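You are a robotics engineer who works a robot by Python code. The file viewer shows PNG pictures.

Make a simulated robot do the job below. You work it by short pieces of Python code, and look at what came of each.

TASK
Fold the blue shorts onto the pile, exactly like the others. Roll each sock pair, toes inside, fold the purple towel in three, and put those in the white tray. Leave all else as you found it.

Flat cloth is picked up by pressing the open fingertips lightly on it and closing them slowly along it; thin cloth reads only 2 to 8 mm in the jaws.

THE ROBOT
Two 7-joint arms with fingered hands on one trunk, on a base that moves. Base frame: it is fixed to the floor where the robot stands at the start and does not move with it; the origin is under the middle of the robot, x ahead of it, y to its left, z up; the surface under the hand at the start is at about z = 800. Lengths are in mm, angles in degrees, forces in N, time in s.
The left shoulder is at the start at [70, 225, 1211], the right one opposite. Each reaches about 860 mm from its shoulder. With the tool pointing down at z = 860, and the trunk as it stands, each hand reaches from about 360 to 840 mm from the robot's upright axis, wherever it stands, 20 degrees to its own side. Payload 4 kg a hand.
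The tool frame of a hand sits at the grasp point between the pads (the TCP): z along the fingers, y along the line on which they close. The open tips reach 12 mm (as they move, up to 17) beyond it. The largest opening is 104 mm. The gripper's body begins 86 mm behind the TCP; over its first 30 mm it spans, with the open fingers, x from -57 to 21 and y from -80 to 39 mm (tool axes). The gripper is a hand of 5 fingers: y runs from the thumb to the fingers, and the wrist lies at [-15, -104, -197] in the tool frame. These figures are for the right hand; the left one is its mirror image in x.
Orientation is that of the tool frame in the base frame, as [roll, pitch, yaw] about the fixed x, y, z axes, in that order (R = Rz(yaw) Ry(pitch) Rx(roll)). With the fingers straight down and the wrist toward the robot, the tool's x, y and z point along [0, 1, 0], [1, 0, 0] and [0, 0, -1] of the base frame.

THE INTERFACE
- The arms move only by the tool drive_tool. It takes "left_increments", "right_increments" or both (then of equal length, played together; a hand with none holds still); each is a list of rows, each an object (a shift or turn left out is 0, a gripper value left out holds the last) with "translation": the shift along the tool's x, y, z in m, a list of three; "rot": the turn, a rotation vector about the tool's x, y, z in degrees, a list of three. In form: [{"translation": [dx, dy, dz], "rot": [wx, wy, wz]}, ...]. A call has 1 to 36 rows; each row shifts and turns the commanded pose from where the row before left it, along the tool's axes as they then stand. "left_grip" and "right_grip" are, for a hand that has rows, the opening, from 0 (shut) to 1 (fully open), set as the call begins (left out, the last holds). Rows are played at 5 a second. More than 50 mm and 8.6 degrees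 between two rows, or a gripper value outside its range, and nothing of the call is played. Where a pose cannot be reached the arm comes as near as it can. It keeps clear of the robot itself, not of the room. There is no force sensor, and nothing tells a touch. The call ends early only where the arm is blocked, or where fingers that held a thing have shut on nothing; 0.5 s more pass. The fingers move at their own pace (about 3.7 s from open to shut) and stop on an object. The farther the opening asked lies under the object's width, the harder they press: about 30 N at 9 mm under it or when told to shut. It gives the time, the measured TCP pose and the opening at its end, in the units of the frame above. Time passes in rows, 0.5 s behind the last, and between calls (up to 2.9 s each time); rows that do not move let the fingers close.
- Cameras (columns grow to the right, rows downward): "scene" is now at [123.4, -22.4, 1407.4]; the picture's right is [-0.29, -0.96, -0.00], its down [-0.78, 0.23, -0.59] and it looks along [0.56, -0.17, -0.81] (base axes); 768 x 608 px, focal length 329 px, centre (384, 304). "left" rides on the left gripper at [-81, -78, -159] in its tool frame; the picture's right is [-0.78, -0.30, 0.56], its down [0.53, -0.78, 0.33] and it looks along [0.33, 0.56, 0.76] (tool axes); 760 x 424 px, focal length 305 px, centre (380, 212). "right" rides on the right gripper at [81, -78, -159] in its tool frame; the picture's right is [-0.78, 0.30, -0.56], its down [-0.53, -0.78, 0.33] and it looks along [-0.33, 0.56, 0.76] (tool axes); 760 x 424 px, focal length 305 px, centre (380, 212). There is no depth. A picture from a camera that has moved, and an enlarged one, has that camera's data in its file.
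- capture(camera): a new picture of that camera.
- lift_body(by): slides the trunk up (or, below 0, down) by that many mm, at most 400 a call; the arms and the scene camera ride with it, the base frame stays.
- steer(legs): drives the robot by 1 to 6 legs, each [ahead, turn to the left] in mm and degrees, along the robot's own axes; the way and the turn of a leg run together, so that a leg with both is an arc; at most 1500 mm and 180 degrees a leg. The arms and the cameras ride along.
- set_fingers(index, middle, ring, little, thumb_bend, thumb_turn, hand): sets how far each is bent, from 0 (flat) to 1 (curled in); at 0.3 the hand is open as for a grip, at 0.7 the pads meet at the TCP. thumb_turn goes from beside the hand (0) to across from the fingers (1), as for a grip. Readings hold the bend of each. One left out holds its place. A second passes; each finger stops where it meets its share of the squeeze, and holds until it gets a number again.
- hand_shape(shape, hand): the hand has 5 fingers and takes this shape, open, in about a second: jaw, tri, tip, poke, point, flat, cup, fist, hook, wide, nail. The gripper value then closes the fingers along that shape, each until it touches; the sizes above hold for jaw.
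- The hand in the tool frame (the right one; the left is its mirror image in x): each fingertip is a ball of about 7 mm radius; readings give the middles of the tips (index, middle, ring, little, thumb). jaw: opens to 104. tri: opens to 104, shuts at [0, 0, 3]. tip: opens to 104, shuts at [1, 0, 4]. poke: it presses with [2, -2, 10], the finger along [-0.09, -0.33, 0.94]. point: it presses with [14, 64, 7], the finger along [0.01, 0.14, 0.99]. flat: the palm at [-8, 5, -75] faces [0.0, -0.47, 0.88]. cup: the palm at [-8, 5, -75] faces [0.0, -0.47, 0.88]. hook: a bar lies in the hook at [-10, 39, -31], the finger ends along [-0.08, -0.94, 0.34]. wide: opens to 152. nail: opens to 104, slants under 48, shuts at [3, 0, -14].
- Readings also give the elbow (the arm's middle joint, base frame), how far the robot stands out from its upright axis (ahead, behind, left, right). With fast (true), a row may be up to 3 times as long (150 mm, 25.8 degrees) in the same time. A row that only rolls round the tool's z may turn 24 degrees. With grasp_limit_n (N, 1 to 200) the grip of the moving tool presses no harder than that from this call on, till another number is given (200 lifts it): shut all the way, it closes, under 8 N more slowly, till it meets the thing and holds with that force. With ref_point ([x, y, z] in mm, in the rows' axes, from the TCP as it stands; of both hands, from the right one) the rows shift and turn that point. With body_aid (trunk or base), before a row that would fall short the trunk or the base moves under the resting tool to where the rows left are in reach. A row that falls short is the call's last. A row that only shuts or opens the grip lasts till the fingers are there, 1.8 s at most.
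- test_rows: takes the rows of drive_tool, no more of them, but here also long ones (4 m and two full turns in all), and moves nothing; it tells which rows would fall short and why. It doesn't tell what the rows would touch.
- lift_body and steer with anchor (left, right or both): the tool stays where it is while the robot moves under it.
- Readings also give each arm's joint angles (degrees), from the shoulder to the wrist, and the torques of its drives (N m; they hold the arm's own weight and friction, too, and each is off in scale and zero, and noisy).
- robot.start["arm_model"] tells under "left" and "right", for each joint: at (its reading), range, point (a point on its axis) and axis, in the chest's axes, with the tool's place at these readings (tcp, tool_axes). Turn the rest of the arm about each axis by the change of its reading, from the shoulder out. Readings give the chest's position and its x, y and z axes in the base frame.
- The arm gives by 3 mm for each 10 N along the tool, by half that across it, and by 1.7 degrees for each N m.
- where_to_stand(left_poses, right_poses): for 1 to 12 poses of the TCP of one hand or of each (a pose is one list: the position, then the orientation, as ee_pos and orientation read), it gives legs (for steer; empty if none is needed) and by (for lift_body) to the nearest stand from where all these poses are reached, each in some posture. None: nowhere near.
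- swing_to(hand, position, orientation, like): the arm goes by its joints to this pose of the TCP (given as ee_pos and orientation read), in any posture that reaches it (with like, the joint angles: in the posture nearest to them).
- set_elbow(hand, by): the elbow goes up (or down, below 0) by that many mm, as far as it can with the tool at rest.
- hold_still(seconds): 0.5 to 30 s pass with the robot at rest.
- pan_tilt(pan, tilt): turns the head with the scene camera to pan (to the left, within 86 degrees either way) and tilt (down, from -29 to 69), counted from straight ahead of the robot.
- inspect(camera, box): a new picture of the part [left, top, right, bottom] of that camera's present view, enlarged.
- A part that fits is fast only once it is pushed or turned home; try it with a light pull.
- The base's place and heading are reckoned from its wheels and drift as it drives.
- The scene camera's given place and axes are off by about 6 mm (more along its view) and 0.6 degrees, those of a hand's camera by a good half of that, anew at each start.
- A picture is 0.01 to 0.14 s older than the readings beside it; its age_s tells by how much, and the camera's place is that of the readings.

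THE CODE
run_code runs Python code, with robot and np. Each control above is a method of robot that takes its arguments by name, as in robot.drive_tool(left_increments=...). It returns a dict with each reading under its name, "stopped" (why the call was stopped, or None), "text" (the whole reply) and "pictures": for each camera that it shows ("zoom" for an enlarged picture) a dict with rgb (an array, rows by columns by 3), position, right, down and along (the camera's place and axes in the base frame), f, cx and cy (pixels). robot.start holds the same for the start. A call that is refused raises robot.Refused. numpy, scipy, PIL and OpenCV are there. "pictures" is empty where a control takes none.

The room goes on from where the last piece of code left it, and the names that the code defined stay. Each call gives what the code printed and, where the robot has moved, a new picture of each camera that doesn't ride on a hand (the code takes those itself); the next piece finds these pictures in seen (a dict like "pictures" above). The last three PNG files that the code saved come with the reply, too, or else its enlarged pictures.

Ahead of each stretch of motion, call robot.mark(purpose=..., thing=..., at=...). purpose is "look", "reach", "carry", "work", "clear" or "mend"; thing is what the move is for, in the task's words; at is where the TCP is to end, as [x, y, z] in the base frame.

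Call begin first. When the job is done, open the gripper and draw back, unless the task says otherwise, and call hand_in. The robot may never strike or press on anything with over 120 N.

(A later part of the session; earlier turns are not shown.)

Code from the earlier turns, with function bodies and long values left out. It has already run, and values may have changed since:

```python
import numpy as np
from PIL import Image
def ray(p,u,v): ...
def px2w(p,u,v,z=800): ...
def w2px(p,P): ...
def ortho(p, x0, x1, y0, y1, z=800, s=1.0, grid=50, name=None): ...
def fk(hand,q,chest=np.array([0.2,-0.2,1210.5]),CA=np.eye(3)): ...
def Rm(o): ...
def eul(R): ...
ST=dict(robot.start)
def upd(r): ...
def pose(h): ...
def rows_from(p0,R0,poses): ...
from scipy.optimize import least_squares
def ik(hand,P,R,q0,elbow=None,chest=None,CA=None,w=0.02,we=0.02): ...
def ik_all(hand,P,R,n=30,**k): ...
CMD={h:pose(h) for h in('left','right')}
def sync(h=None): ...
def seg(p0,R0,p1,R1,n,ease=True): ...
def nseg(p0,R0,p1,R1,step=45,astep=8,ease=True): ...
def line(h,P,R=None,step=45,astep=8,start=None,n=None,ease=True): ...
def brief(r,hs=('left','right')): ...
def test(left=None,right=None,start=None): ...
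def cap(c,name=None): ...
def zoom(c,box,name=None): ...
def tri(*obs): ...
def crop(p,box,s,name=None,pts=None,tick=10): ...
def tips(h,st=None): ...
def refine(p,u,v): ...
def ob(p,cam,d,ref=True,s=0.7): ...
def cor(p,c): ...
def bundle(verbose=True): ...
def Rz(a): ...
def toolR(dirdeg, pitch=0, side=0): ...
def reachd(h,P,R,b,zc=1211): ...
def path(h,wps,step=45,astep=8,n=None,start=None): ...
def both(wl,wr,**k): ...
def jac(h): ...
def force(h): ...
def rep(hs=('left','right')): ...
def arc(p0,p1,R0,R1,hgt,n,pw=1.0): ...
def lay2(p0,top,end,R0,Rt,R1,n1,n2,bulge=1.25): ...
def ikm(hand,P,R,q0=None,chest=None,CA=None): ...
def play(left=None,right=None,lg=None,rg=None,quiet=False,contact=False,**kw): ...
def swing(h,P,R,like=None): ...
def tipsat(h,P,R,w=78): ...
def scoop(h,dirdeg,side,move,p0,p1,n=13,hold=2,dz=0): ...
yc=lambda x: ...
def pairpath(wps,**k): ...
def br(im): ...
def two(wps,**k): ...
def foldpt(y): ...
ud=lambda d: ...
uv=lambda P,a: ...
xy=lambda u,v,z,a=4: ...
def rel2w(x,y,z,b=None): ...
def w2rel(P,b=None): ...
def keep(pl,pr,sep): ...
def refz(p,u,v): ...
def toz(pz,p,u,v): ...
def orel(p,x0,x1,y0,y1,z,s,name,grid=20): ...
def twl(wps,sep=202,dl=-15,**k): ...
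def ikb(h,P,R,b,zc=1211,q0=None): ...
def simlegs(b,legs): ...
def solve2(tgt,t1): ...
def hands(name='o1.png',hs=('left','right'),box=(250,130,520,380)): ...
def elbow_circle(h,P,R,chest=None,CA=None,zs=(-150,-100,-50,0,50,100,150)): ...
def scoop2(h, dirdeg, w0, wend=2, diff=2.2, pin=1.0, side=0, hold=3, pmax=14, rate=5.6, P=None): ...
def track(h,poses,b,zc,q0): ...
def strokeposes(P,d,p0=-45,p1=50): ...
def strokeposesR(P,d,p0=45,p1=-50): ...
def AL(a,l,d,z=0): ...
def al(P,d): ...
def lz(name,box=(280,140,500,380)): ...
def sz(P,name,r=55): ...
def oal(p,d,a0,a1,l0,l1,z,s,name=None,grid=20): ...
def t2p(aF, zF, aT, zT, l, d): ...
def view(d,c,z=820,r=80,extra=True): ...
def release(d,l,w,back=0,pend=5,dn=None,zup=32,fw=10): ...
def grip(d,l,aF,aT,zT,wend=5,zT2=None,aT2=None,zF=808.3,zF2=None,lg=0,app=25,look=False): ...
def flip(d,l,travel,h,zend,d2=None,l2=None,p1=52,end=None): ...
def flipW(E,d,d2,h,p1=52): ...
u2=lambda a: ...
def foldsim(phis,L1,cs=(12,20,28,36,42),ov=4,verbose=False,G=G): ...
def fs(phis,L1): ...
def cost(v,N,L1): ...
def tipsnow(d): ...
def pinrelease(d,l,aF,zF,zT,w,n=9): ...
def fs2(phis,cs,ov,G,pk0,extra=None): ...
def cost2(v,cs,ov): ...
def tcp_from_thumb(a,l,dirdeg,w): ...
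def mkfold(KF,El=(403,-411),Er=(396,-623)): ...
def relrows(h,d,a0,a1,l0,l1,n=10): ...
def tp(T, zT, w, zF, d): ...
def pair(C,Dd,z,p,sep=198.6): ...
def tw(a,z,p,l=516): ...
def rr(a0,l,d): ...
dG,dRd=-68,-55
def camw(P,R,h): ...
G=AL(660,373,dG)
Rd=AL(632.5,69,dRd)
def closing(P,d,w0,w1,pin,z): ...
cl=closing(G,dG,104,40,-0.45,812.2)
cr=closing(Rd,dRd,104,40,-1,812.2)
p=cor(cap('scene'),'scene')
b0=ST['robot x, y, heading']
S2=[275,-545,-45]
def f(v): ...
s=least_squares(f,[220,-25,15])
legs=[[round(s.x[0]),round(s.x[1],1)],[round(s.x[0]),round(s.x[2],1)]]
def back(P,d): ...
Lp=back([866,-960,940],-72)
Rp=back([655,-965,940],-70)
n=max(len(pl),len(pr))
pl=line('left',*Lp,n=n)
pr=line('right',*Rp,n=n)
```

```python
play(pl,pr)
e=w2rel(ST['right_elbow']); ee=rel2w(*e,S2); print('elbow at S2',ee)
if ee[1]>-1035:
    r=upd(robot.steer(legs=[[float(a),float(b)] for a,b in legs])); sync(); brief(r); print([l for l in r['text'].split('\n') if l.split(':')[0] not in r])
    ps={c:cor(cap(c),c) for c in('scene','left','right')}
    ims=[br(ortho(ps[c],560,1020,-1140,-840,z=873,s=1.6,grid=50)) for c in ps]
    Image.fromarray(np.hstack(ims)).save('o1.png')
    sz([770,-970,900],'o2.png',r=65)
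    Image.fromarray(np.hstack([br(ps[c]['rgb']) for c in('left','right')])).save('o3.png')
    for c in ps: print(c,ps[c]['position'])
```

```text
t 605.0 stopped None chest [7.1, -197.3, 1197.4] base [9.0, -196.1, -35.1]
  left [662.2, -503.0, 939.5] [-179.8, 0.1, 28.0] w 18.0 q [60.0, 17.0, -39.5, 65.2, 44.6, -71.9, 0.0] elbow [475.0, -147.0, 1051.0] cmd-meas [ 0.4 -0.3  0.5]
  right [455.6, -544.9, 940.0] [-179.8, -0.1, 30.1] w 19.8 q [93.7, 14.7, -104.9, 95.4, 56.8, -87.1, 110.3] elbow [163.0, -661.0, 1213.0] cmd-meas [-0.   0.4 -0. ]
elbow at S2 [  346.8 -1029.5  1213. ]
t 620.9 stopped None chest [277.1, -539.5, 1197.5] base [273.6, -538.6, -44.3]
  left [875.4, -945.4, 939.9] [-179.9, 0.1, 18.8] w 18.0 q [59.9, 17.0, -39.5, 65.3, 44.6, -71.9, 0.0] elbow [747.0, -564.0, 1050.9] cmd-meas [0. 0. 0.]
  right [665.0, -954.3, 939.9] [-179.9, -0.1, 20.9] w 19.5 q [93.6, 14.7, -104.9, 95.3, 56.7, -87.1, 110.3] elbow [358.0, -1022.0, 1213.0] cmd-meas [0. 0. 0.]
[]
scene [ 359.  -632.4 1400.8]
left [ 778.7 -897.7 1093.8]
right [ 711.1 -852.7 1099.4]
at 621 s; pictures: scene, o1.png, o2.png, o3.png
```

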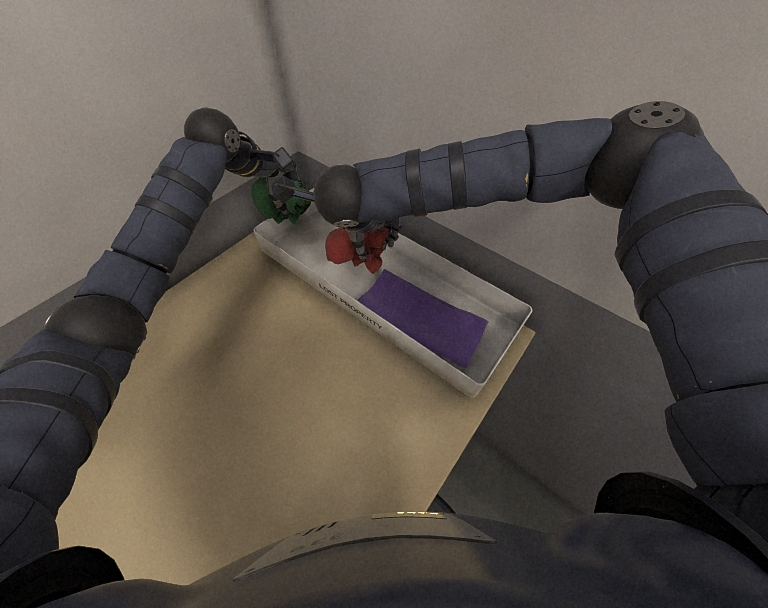

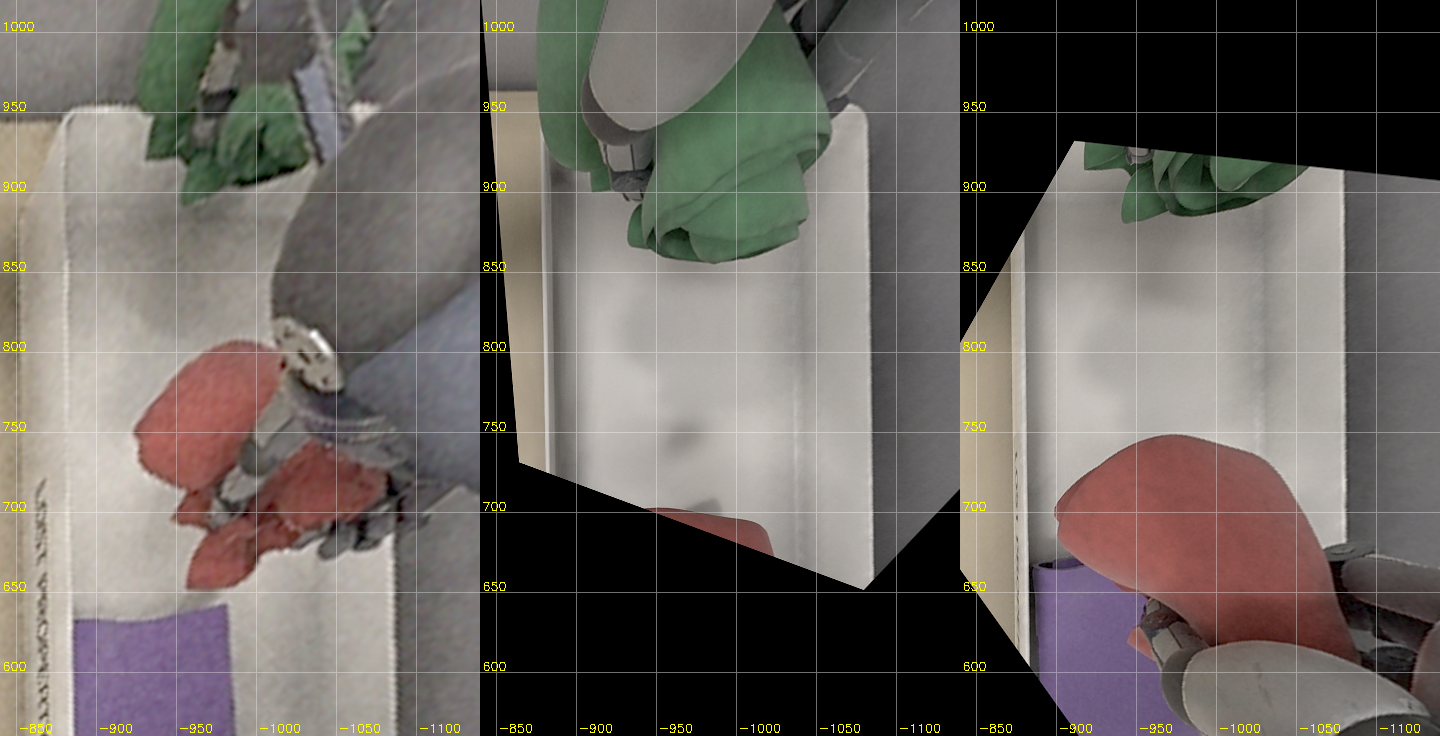

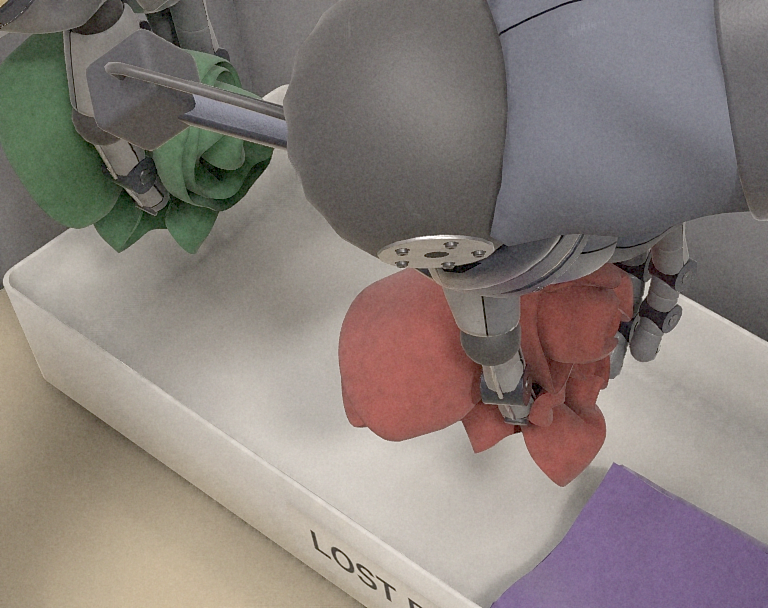

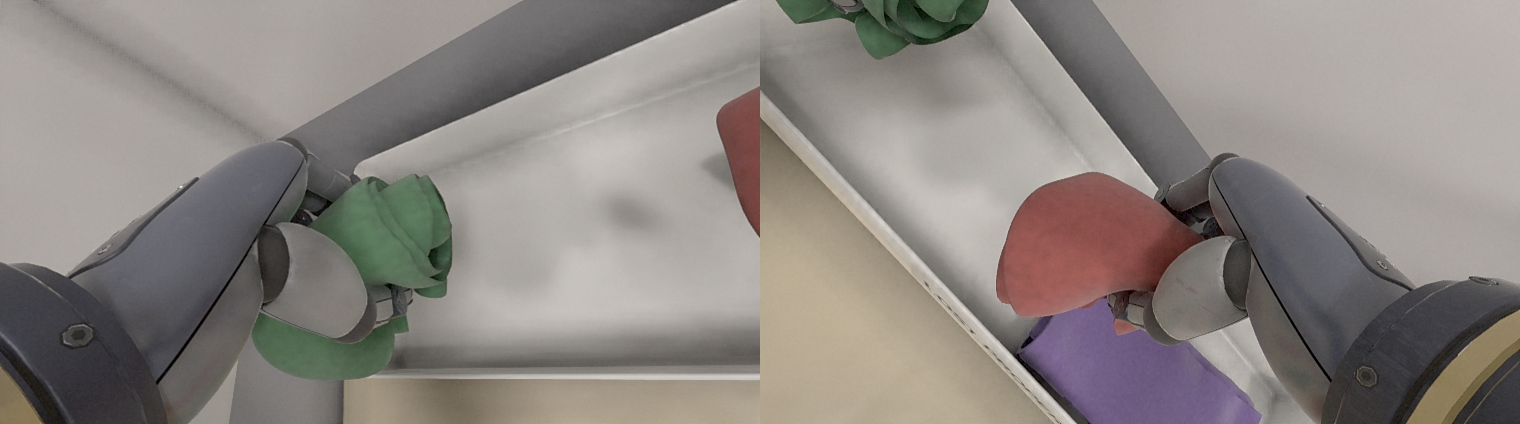

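```python
z=zoom('right',(240,280,400,400)); Image.fromarray(br(z['rgb'])).save('o3.png')
dP=-72
W=[([698,-964,905],toolR(dP)),([721,-968,852],toolR(dP)),([724,-990,819],toolR(dP))]
pr=path('right',W,step=18)
print([round(np.linalg.norm(camw(*CMD['left'],'left')-camw(*b,'right'))) for b in pr])
r=test(None,pr)
if 'every row' in r['text']:
    robot.mark(purpose='carry',thing='red sock pair',at=[724,-990,819])
    play(None,pr,contact=True); rep(('right',))
    sz([730,-985,830],'o2.png',r=50)
    hands('o1.png',box=(150,60,620,400))
```

```text
[70, 63, 57, 55, 61, 73, 86, 97, 107, 115, 121]
every row is in reach
right fingertips at the last pose, as now bent (base frame): [[735.0, -1003.0, 815.0], [718.0, -1009.0, 815.0], [701.0, -1009.0, 818.0], [687.0, -1015.0, 831.0], [718.0, -972.0, 816.0]]
t 623.3 stopped None chest [277.4, -540.0, 1197.8] base [273.5, -538.5, -44.3]
  right [724.1, -990.3, 819.0] [179.9, -0.1, 18.2] w 19.5 q [80.0, 3.6, -109.3, 66.5, 49.6, -73.8, 105.7] elbow [401.0, -978.0, 1134.0] cmd-meas [-0.1  0.3  0. ]
right z [724.1, -990.3, 819.0] d [ 0.1 -0.3  0. ] F [ 1.5 -0.2 -0.4] w 19.5 tips [[6.6, 15.0, 4.6], [-10.6, 16.2, 3.5], [-0.4, -19.6, 3.5]]
at 624 s; pictures: scene, o3.png, o2.png, o1.png
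```

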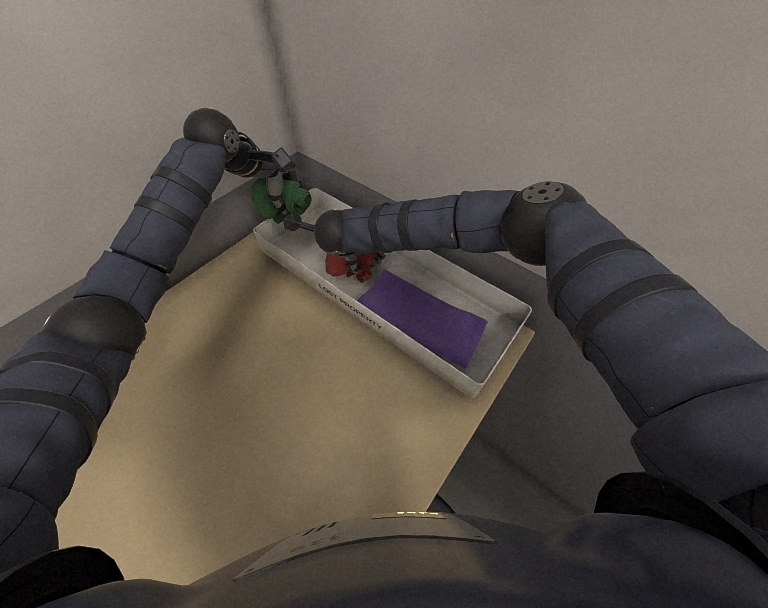

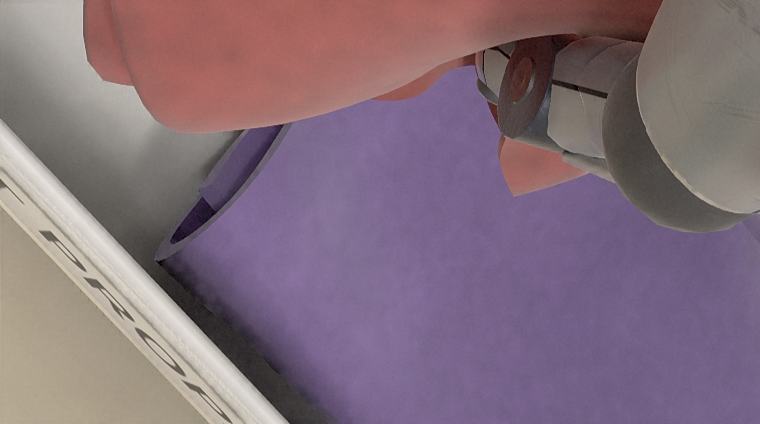

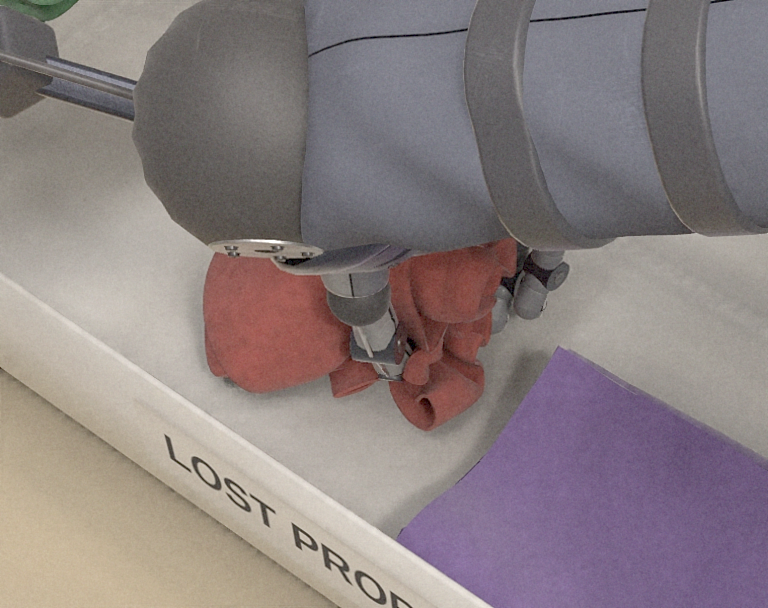

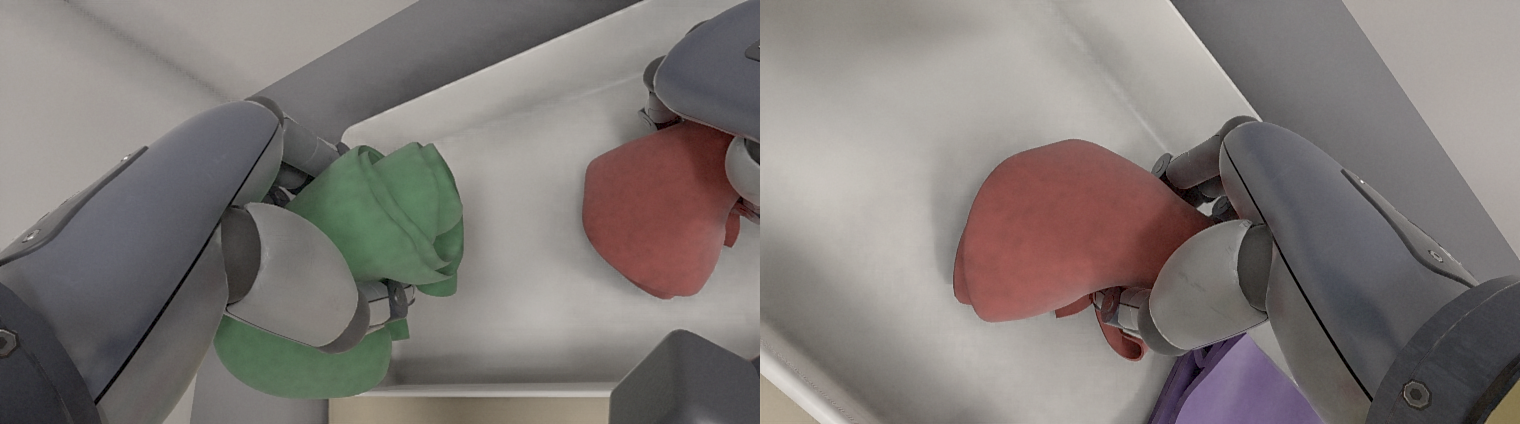

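```python
def opening(h,d,w0,w1,pin):
    P=CMD[h][0].copy(); n=int(np.ceil((w1-w0)/5.6)); out=[]
    for i in range(1,n+1):
        w=min(w1,w0+5.6*i); out.append((P-ud(d)*pin*(w-w0)/2,toolR(d,0)))
    return out
pr=opening('right',dP,22,104,0.15)
robot.mark(purpose='clear',thing='red sock pair',at=[640,-900,940])
play(None,pr,rg=1,contact=True); rep(('right',))
sz([730,-985,830],'o2.png',r=50)
hands('o1.png',box=(150,60,700,400))
```

```text
t 631.7 stopped None chest [277.3, -539.9, 1197.8] base [273.5, -538.5, -44.3]
  right [722.3, -985.3, 818.7] [179.9, -0.1, 18.2] w 96.0 q [79.9, 3.7, -109.3, 67.6, 49.2, -74.5, 106.6] elbow [401.0, -978.0, 1133.0] cmd-meas [-0.2  1.1  0.3]
right z [722.3, -985.3, 818.7] d [ 0.2 -1.1 -0.3] F [0.5 0.  0.7] w 96.0 tips [[6.1, 57.6, 2.4], [-10.6, 59.0, 4.4], [-0.2, -60.7, 0.8]]
at 632 s; pictures: scene, o2.png, o1.png
```

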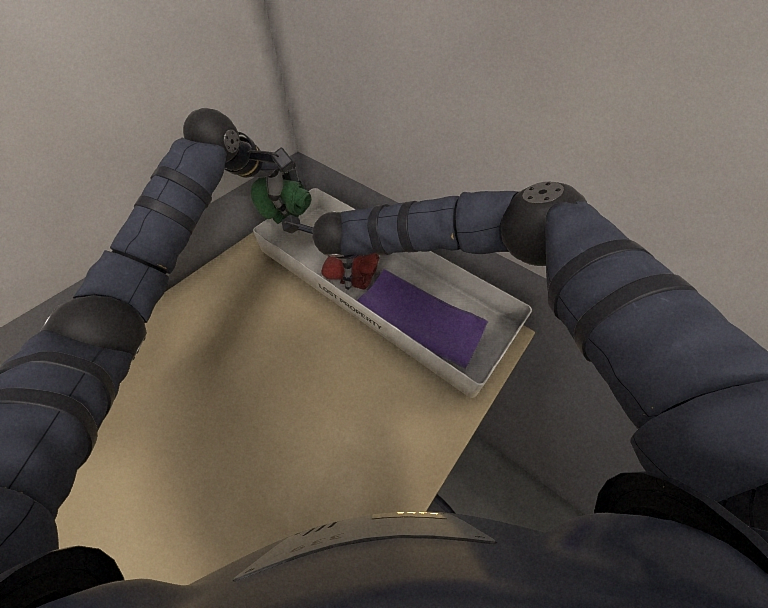

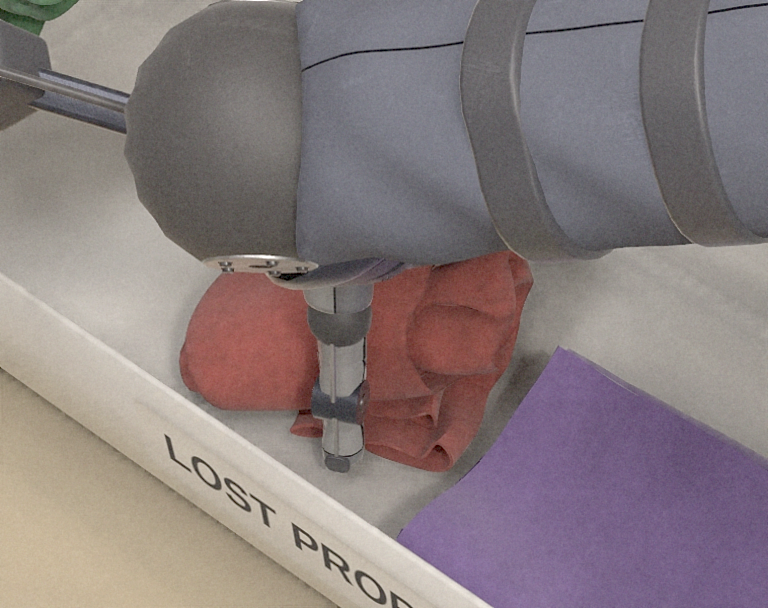

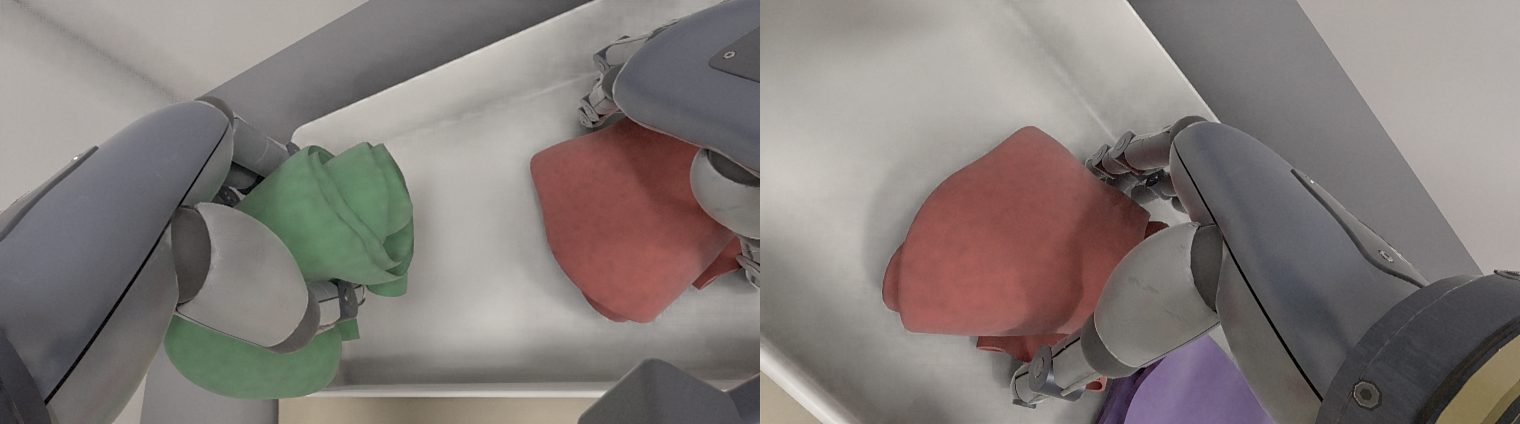

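```python
pr=path('right',[([723,-988,852],toolR(dP)),([700,-988,882],toolR(dP)),([645,-950,925],toolR(-68))],step=18)
r=test(None,pr)
print([round(np.linalg.norm(camw(*CMD['left'],'left')-camw(*b,'right'))) for b in pr])
tr=track('right',pr,ST['robot x, y, heading'],1197,ST['right_joint angles']); print([t[2].tolist() for t in tr[::3]],tr[-1])
WL=[([864,-968,900],toolR(dP)),([862,-972,850],toolR(dP)),([863,-992,819],toolR(dP))]
pl=[CMD['left']]*7+path('left',WL,step=18)
pr2=pr+[pr[-1]]*(len(pl)-len(pr))
print(len(pr),len(pl),[round(np.linalg.norm(camw(*a,'left')-camw(*b,'right'))) for a,b in zip(pl,pr2)])
r=test(pl,pr2)
ps={c:cor(cap(c),c) for c in('left','right')}
ims=[br(ortho(ps[c],640,960,-1100,-860,z=828,s=2.4,grid=20)) for c in ps]
Image.fromarray(np.hstack(ims)).save('o1.png')
```

```text
every row is in reach
right fingertips at the last pose, as now bent (base frame): [[672.0, -1002.0, 922.0], [657.0, -1009.0, 921.0], [642.0, -1016.0, 925.0], [627.0, -1020.0, 944.0], [622.0, -895.0, 924.0]]
[114, 102, 89, 76, 66, 62, 66, 74, 83, 92, 98]
[[387.0, -975.0, 1100.0], [377.0, -990.0, 1116.0], [361.0, -1014.0, 1172.0], [349.0, -1023.0, 1209.0]] (array([  95,   16, -109,   99,   56,  -85,  113]), np.float64(0.0), array([  347., -1025.,  1216.]), 30)
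11 17 [114, 102, 89, 76, 66, 62, 66, 71, 80, 92, 105, 111, 120, 130, 142, 152, 159]
every row is in reach
left fingertips at the last pose, as now bent (base frame): [[862.0, -1007.0, 815.0], [878.0, -1003.0, 815.0], [893.0, -993.0, 819.0], [908.0, -990.0, 831.0], [858.0, -975.0, 816.0]]
right fingertips at the last pose, as now bent (base frame): [[672.0, -1002.0, 922.0], [657.0, -1009.0, 921.0], [642.0, -1016.0, 925.0], [627.0, -1020.0, 944.0], [622.0, -895.0, 924.0]]
at 635 s; pictures: scene, o1.png
```

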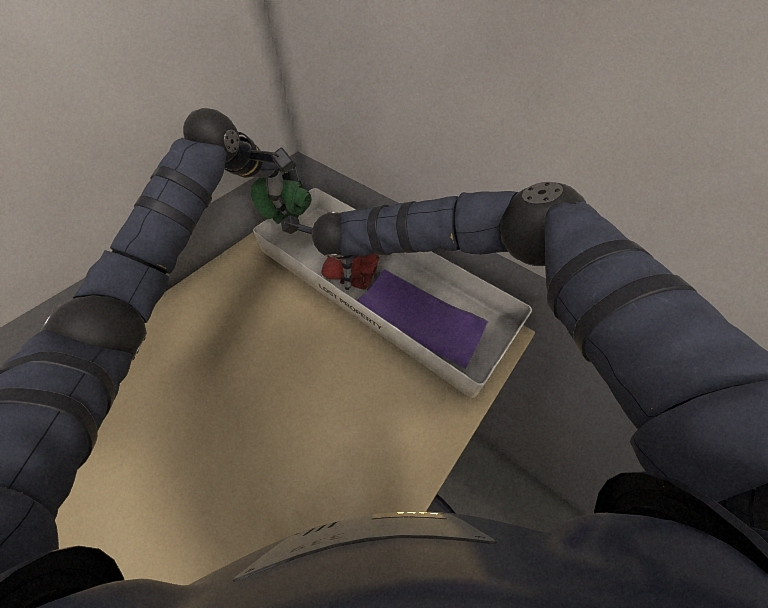

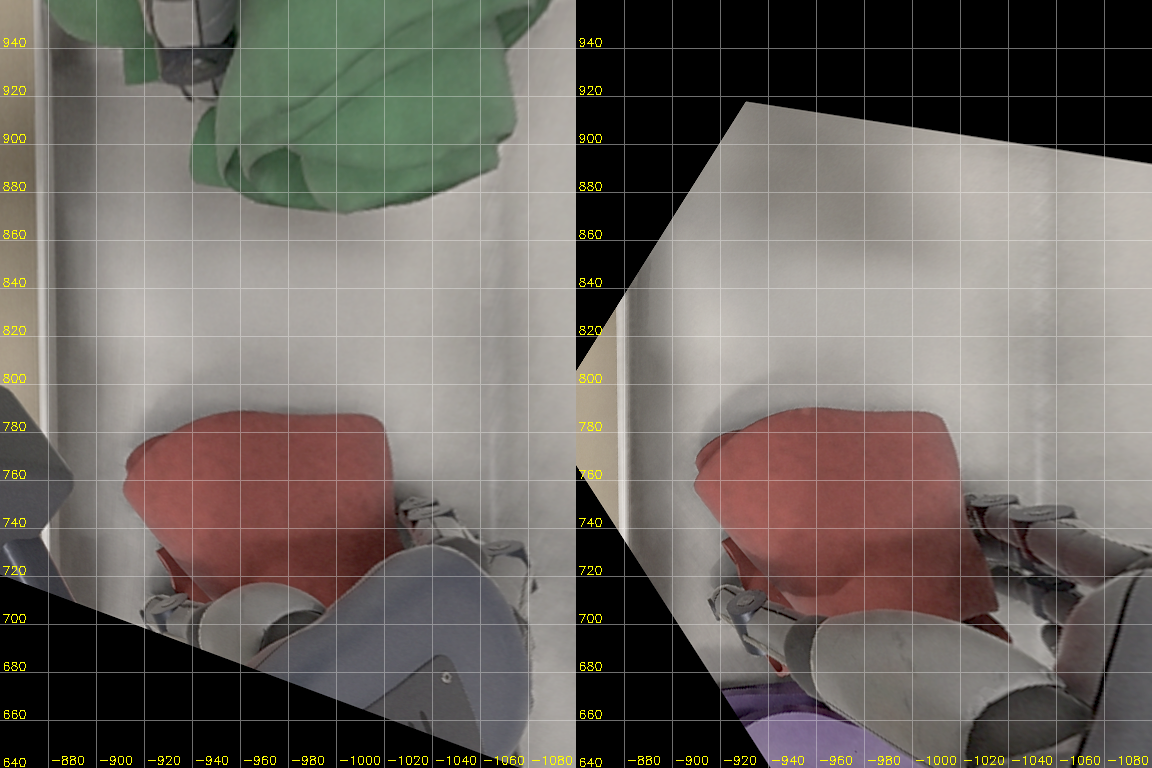

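```python
WL=[([863,-968,900],toolR(dP)),([860,-972,850],toolR(dP)),([861,-992,819],toolR(dP))]
pl=[CMD['left']]*7+path('left',WL,step=18)
robot.mark(purpose='carry',thing='green sock pair',at=[861,-992,819])
play(pl,pr,contact=True); rep()
sz([790,-985,830],'o2.png',r=50)
Image.fromarray(np.hstack([br(cap(c)['rgb']) for c in('left','right')])).save('o3.png')
```

```text
t 638.5 stopped None chest [277.2, -539.9, 1201.7] base [273.5, -538.5, -44.3]
  left [861.0, -992.3, 818.8] [179.9, 0.0, 18.2] w 18.0 q [57.1, 6.0, -41.8, 41.8, 41.7, -52.5, -7.9] elbow [703.0, -611.0, 1035.0] cmd-meas [0.  0.3 0.2]
  right [645.5, -950.8, 924.5] [180.0, -0.3, 21.8] w 96.0 q [91.3, 17.1, -105.6, 99.9, 53.2, -87.4, 112.5] elbow [345.0, -1030.0, 1204.0] cmd-meas [-0.5  0.8  0.5]
left z [861.0, -992.3, 818.8] d [ 0.  -0.3 -0.2] F [ 1.1 -0.5 -3.1] w 18.0 tips [[-5.6, 12.9, 4.3], [10.9, 14.8, 3.9], [-0.5, -18.0, 3.4]]
right z [645.5, -950.8, 924.5] d [ 0.5 -0.8 -0.5] F [ 0.3 -0.2  2.6] w 96.0 tips [[6.1, 57.6, 2.4], [-10.6, 59.0, 4.4], [-0.2, -60.7, 0.8]]
at 639 s; pictures: scene, o2.png, o3.png
```

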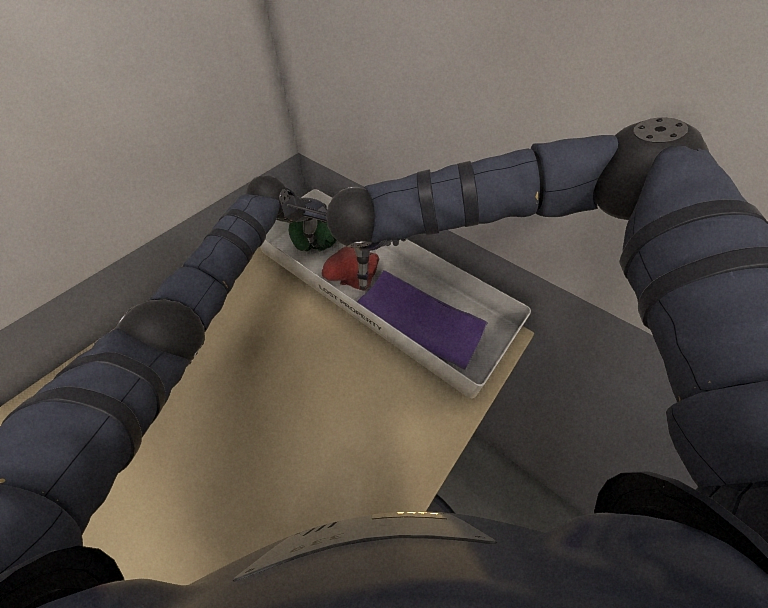

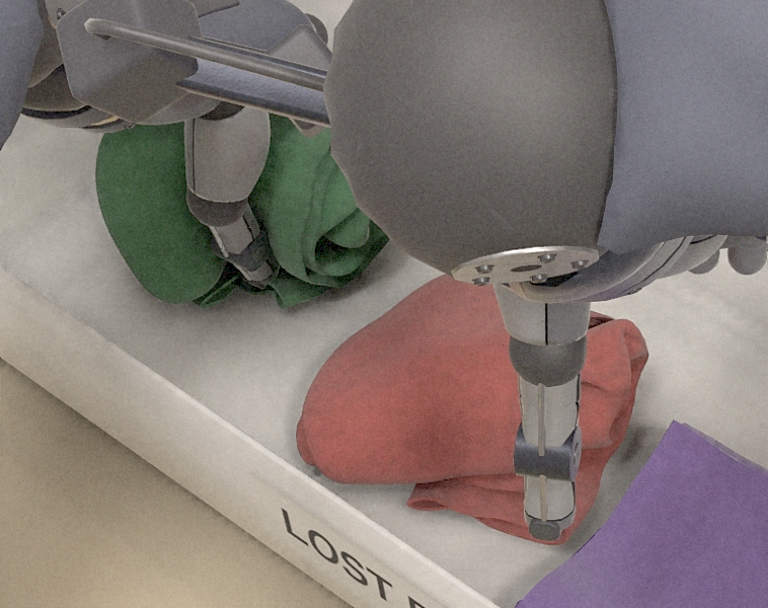

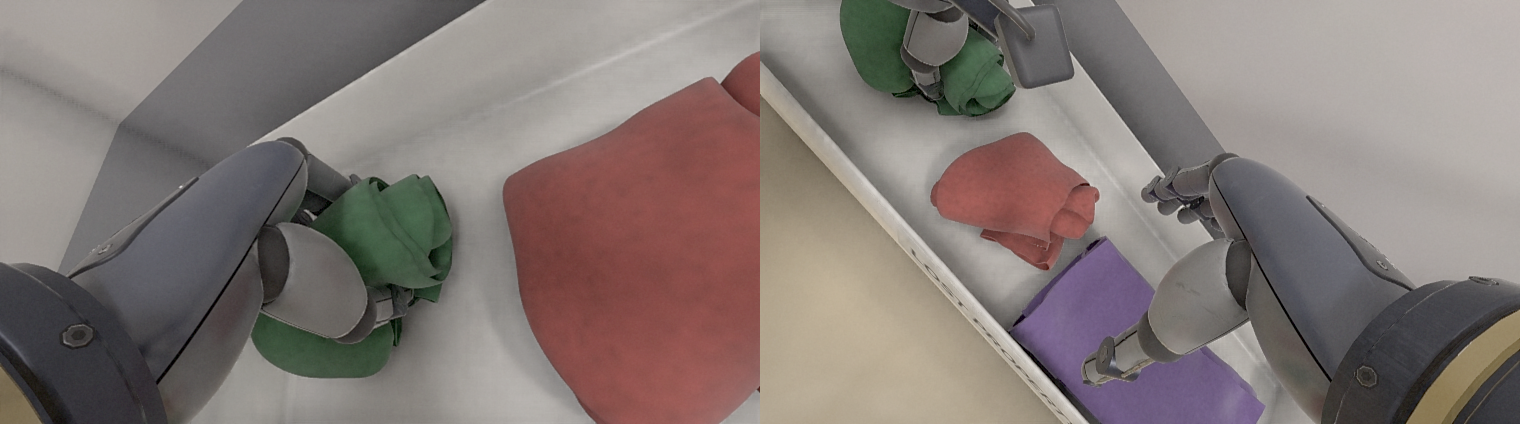

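```python
pl=opening('left',dP,19,104,0.12)
robot.mark(purpose='clear',thing='green sock pair',at=[850,-930,930])
play(pl,None,lg=1,contact=True); rep(('left',))
sz([790,-985,830],'o2.png',r=50)
hands('o1.png',hs=('left',),box=(200,90,600,424))
z=zoom('right',(60,0,360,285)); Image.fromarray(br(z['rgb'])).save('o3.png')
```

```text
t 643.2 stopped None chest [277.2, -539.9, 1201.7] base [273.5, -538.5, -44.3]
  left [859.3, -988.3, 818.9] [179.8, 0.0, 18.2] w 103.0 q [56.1, 7.0, -41.8, 44.3, 41.3, -53.2, -6.9] elbow [705.0, -605.0, 1031.0] cmd-meas [0.1 1.2 0.1]
left z [859.3, -988.3, 818.9] d [-0.1 -1.2 -0.1] F [-0.9  1.7 -0.6] w 103.0 tips [[-6.4, 54.2, 4.4], [11.2, 58.6, 3.3], [0.0, -60.0, 2.7]]
at 644 s; pictures: scene, o2.png, o1.png, o3.png
```

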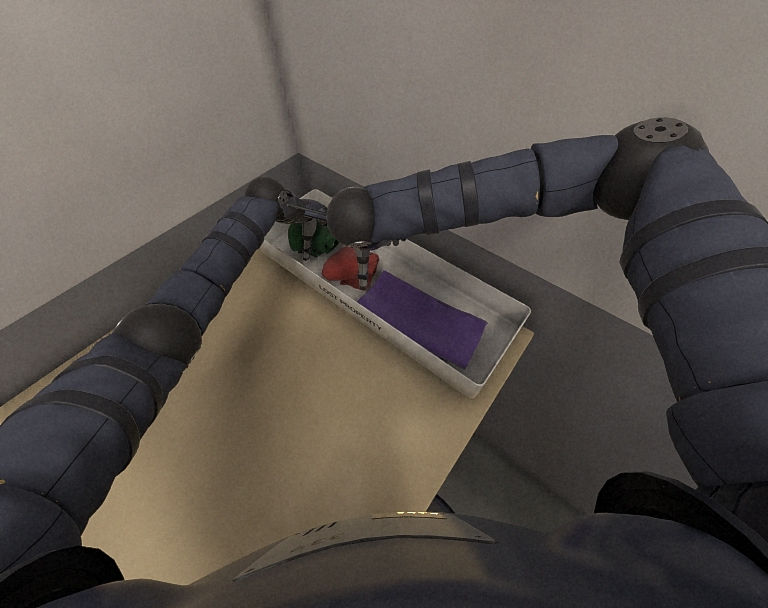

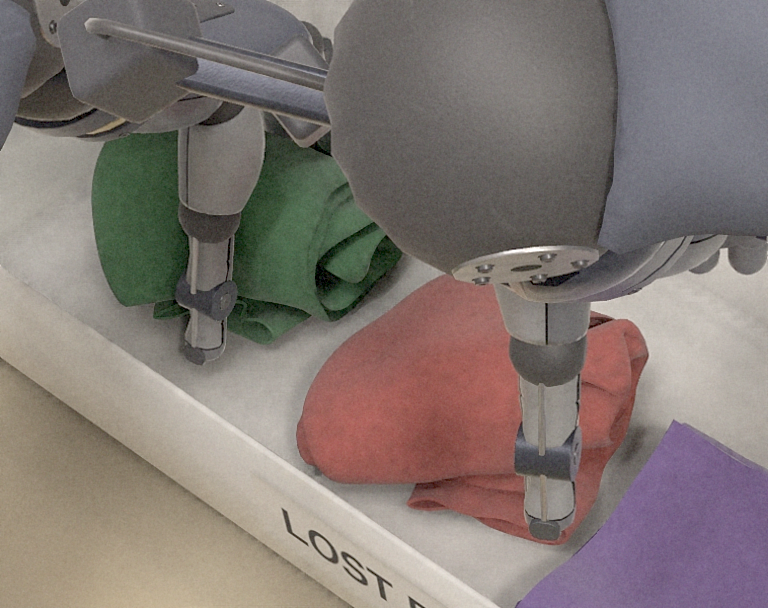

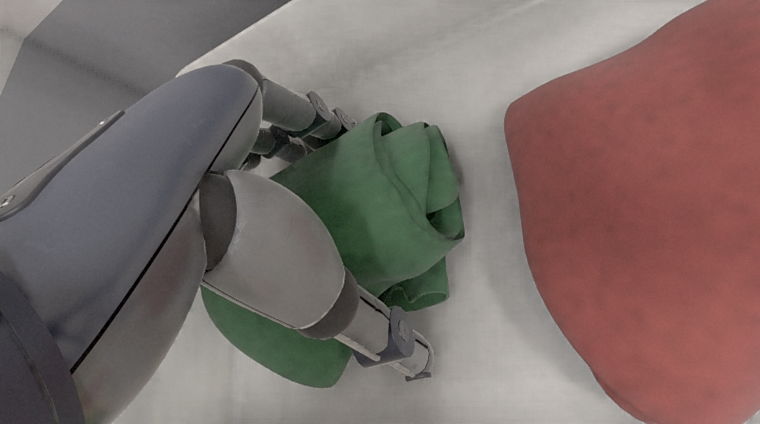

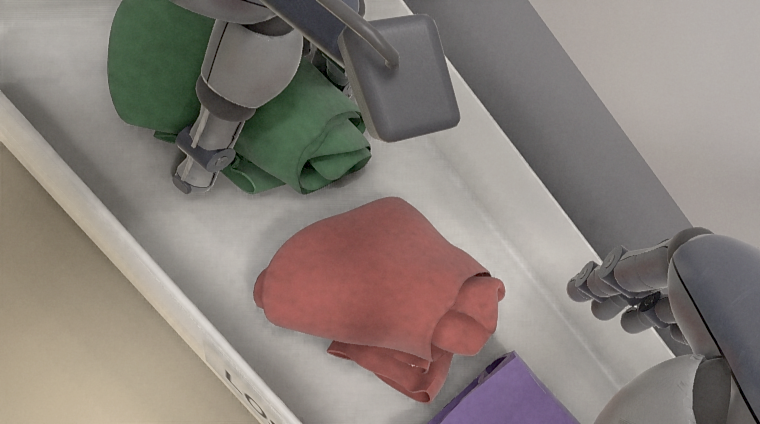

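```python
pl=path('left',[([860,-992,850],toolR(dP)),([862,-985,885],toolR(dP)),([872,-940,930],toolR(-70))],step=16)
r=test(pl,None)
if 'every row' in r['text']:
    play(pl,None)
    pr_=cor(cap('right'),'right')
    def hz(c,P,r=40):
        p=cor(cap(c),c); u,v=w2px(p,P); box=[int(max(0,u-r*1.79)),int(max(0,v-r)),int(min(760,u+r*1.79)),int(min(424,v+r))]
        z=robot.inspect(camera=c,box=box)['pictures']['zoom']; return br(z['rgb'])
    a=hz('right',[850,-985,825],42); b=hz('right',[715,-985,825],55)
    Image.fromarray(a).save('o1.png'); Image.fromarray(b).save('o2.png')
    sz([790,-985,830],'o3.png',r=45)
```

```text
every row is in reach
left fingertips at the last pose, as now bent (base frame): [[885.0, -993.0, 926.0], [903.0, -992.0, 926.0], [918.0, -987.0, 929.0], [932.0, -979.0, 949.0], [852.0, -884.0, 928.0]]
t 648.6 stopped None chest [277.3, -539.7, 1201.7] base [273.5, -538.5, -44.3]
  left [872.3, -940.4, 929.9] [179.9, 0.0, 19.8] w 103.0 q [57.2, 17.3, -38.2, 67.5, 42.3, -71.5, 1.1] elbow [742.0, -558.0, 1042.0] cmd-meas [-0.3  0.4  0.1]
at 649 s; pictures: scene, o1.png, o2.png, o3.png
```

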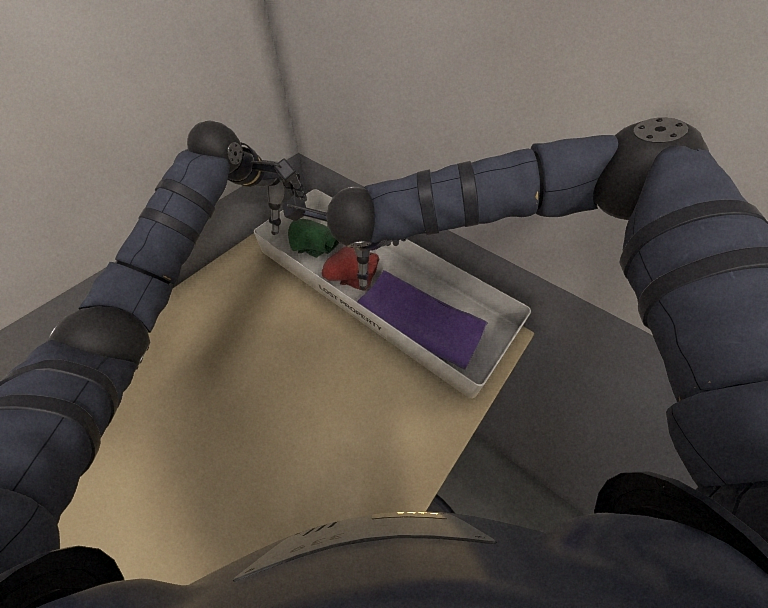

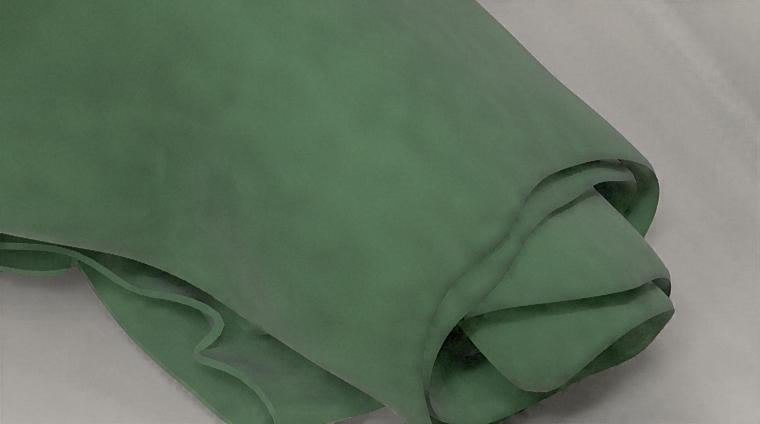

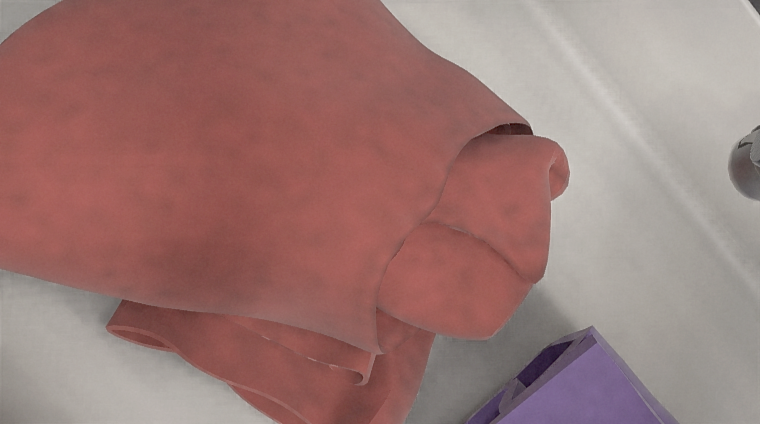

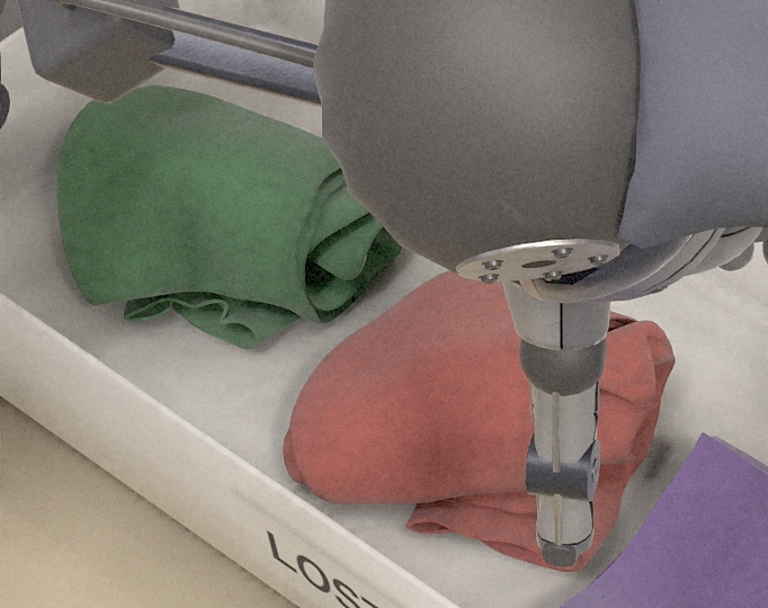

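```python
ps={c:cor(cap(c),c) for c in('left','right')}
for c in ps: print(c,ps[c]['position'])
ims=[br(ortho(ps[c],650,960,-1100,-870,z=825,s=3,grid=20)) for c in ps]
Image.fromarray(np.hstack(ims)).save('o1.png')
a=hz('left',[855,-985,825],60); b=hz('left',[730,-975,825],95)
Image.fromarray(a).save('o2.png'); Image.fromarray(b).save('o3.png')
```

```text
left [ 774.7 -894.2 1083.2]
right [ 689.5 -848.3 1084. ]
at 652 s; pictures: o1.png, o2.png, o3.png
```

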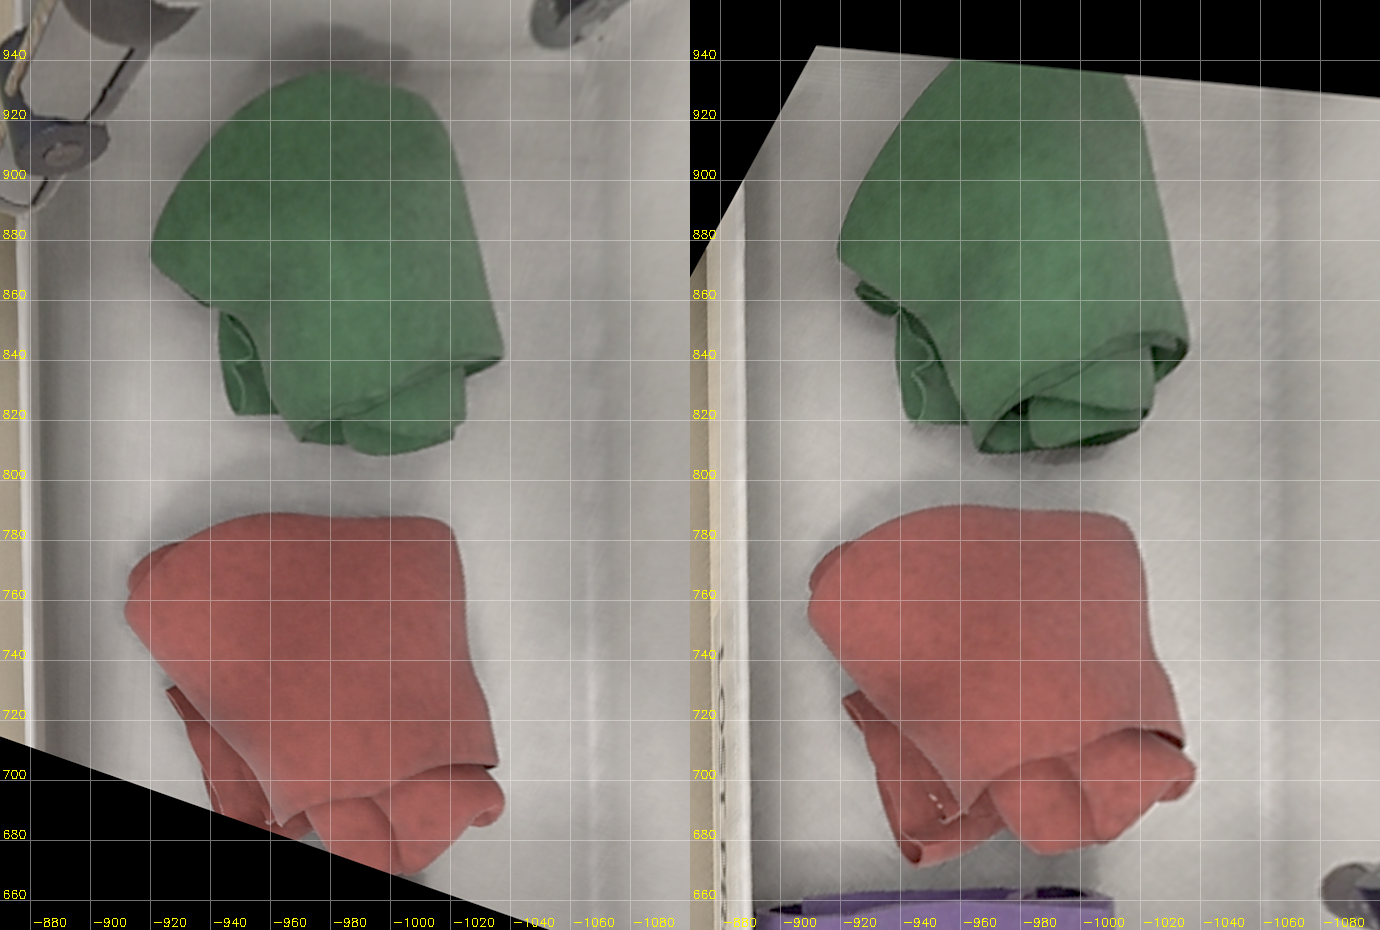

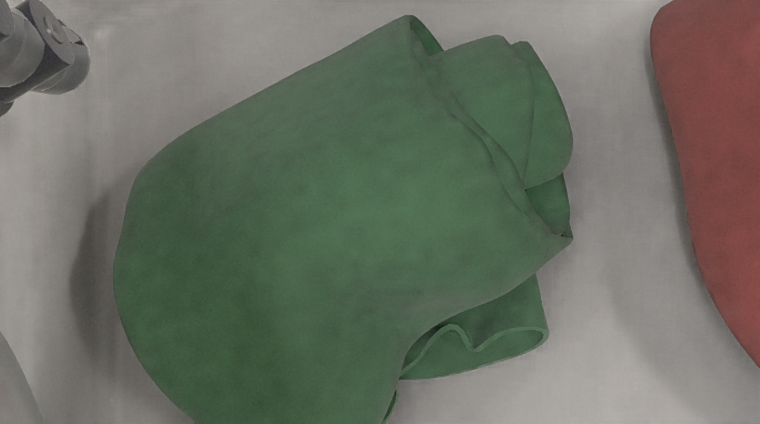

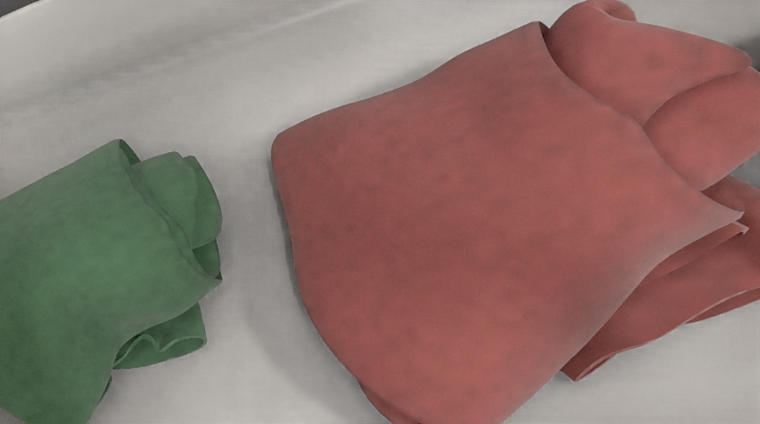

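```python
dg=-77; Rg=toolR(dg,-6)
A0=np.array([862,-1006,0.]); u=-ud(dg)
app=path('left',[(A0-u*10+[0,0,885],Rg),(A0+[0,0,848],Rg)],n=17)
st=line('left',A0+u*40+[0,0,846],Rg,start=app[-1],n=5,ease=False)
r=test(app+st,None)
print([np.round(p[0]).tolist() for p in app[::2]])
if 'every row' in r['text']:
    robot.mark(purpose='work',thing='green sock pair',at=[float(x) for x in A0+u*72+[0,0,843]])
    play(app+st,None,lg=0,contact=True); rep(('left',))
    Image.fromarray(hz('right',[850,-975,830],62)).save('o1.png')
    hands('o2.png',hs=('left',),box=(230,130,580,400))
    sz([820,-985,830],'o3.png',r=35)
```

```text
every row is in reach
left fingertips at the last pose, as now bent (base frame): [[860.0, -1021.0, 836.0], [877.0, -1022.0, 836.0], [893.0, -1019.0, 839.0], [909.0, -1015.0, 859.0], [840.0, -909.0, 850.0]]
[[872.0, -944.0, 928.0], [871.0, -954.0, 922.0], [869.0, -967.0, 914.0], [868.0, -982.0, 905.0], [866.0, -996.0, 895.0], [865.0, -1005.0, 882.0], [863.0, -1011.0, 870.0], [863.0, -1008.0, 857.0], [862.0, -1006.0, 848.0]]
t 659.1 stopped None chest [277.2, -539.7, 1201.8] base [273.5, -538.5, -44.3]
  left [852.9, -967.2, 846.3] [-174.3, -0.1, 13.1] w 18.2 q [61.0, 11.3, -50.7, 48.1, 51.5, -61.2, -8.0] elbow [728.0, -595.0, 1054.0] cmd-meas [ 0.1  0.2 -0.3]
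left z [852.9, -967.2, 846.3] d [-0.1 -0.2  0.3] F [-0.1 -0.8 -2.4] w 18.2 tips [[-6.5, 55.7, 4.5], [11.0, 3.5, 4.9], [-1.2, -5.1, 3.7]]
at 660 s; pictures: scene, o1.png, o2.png, o3.png
```

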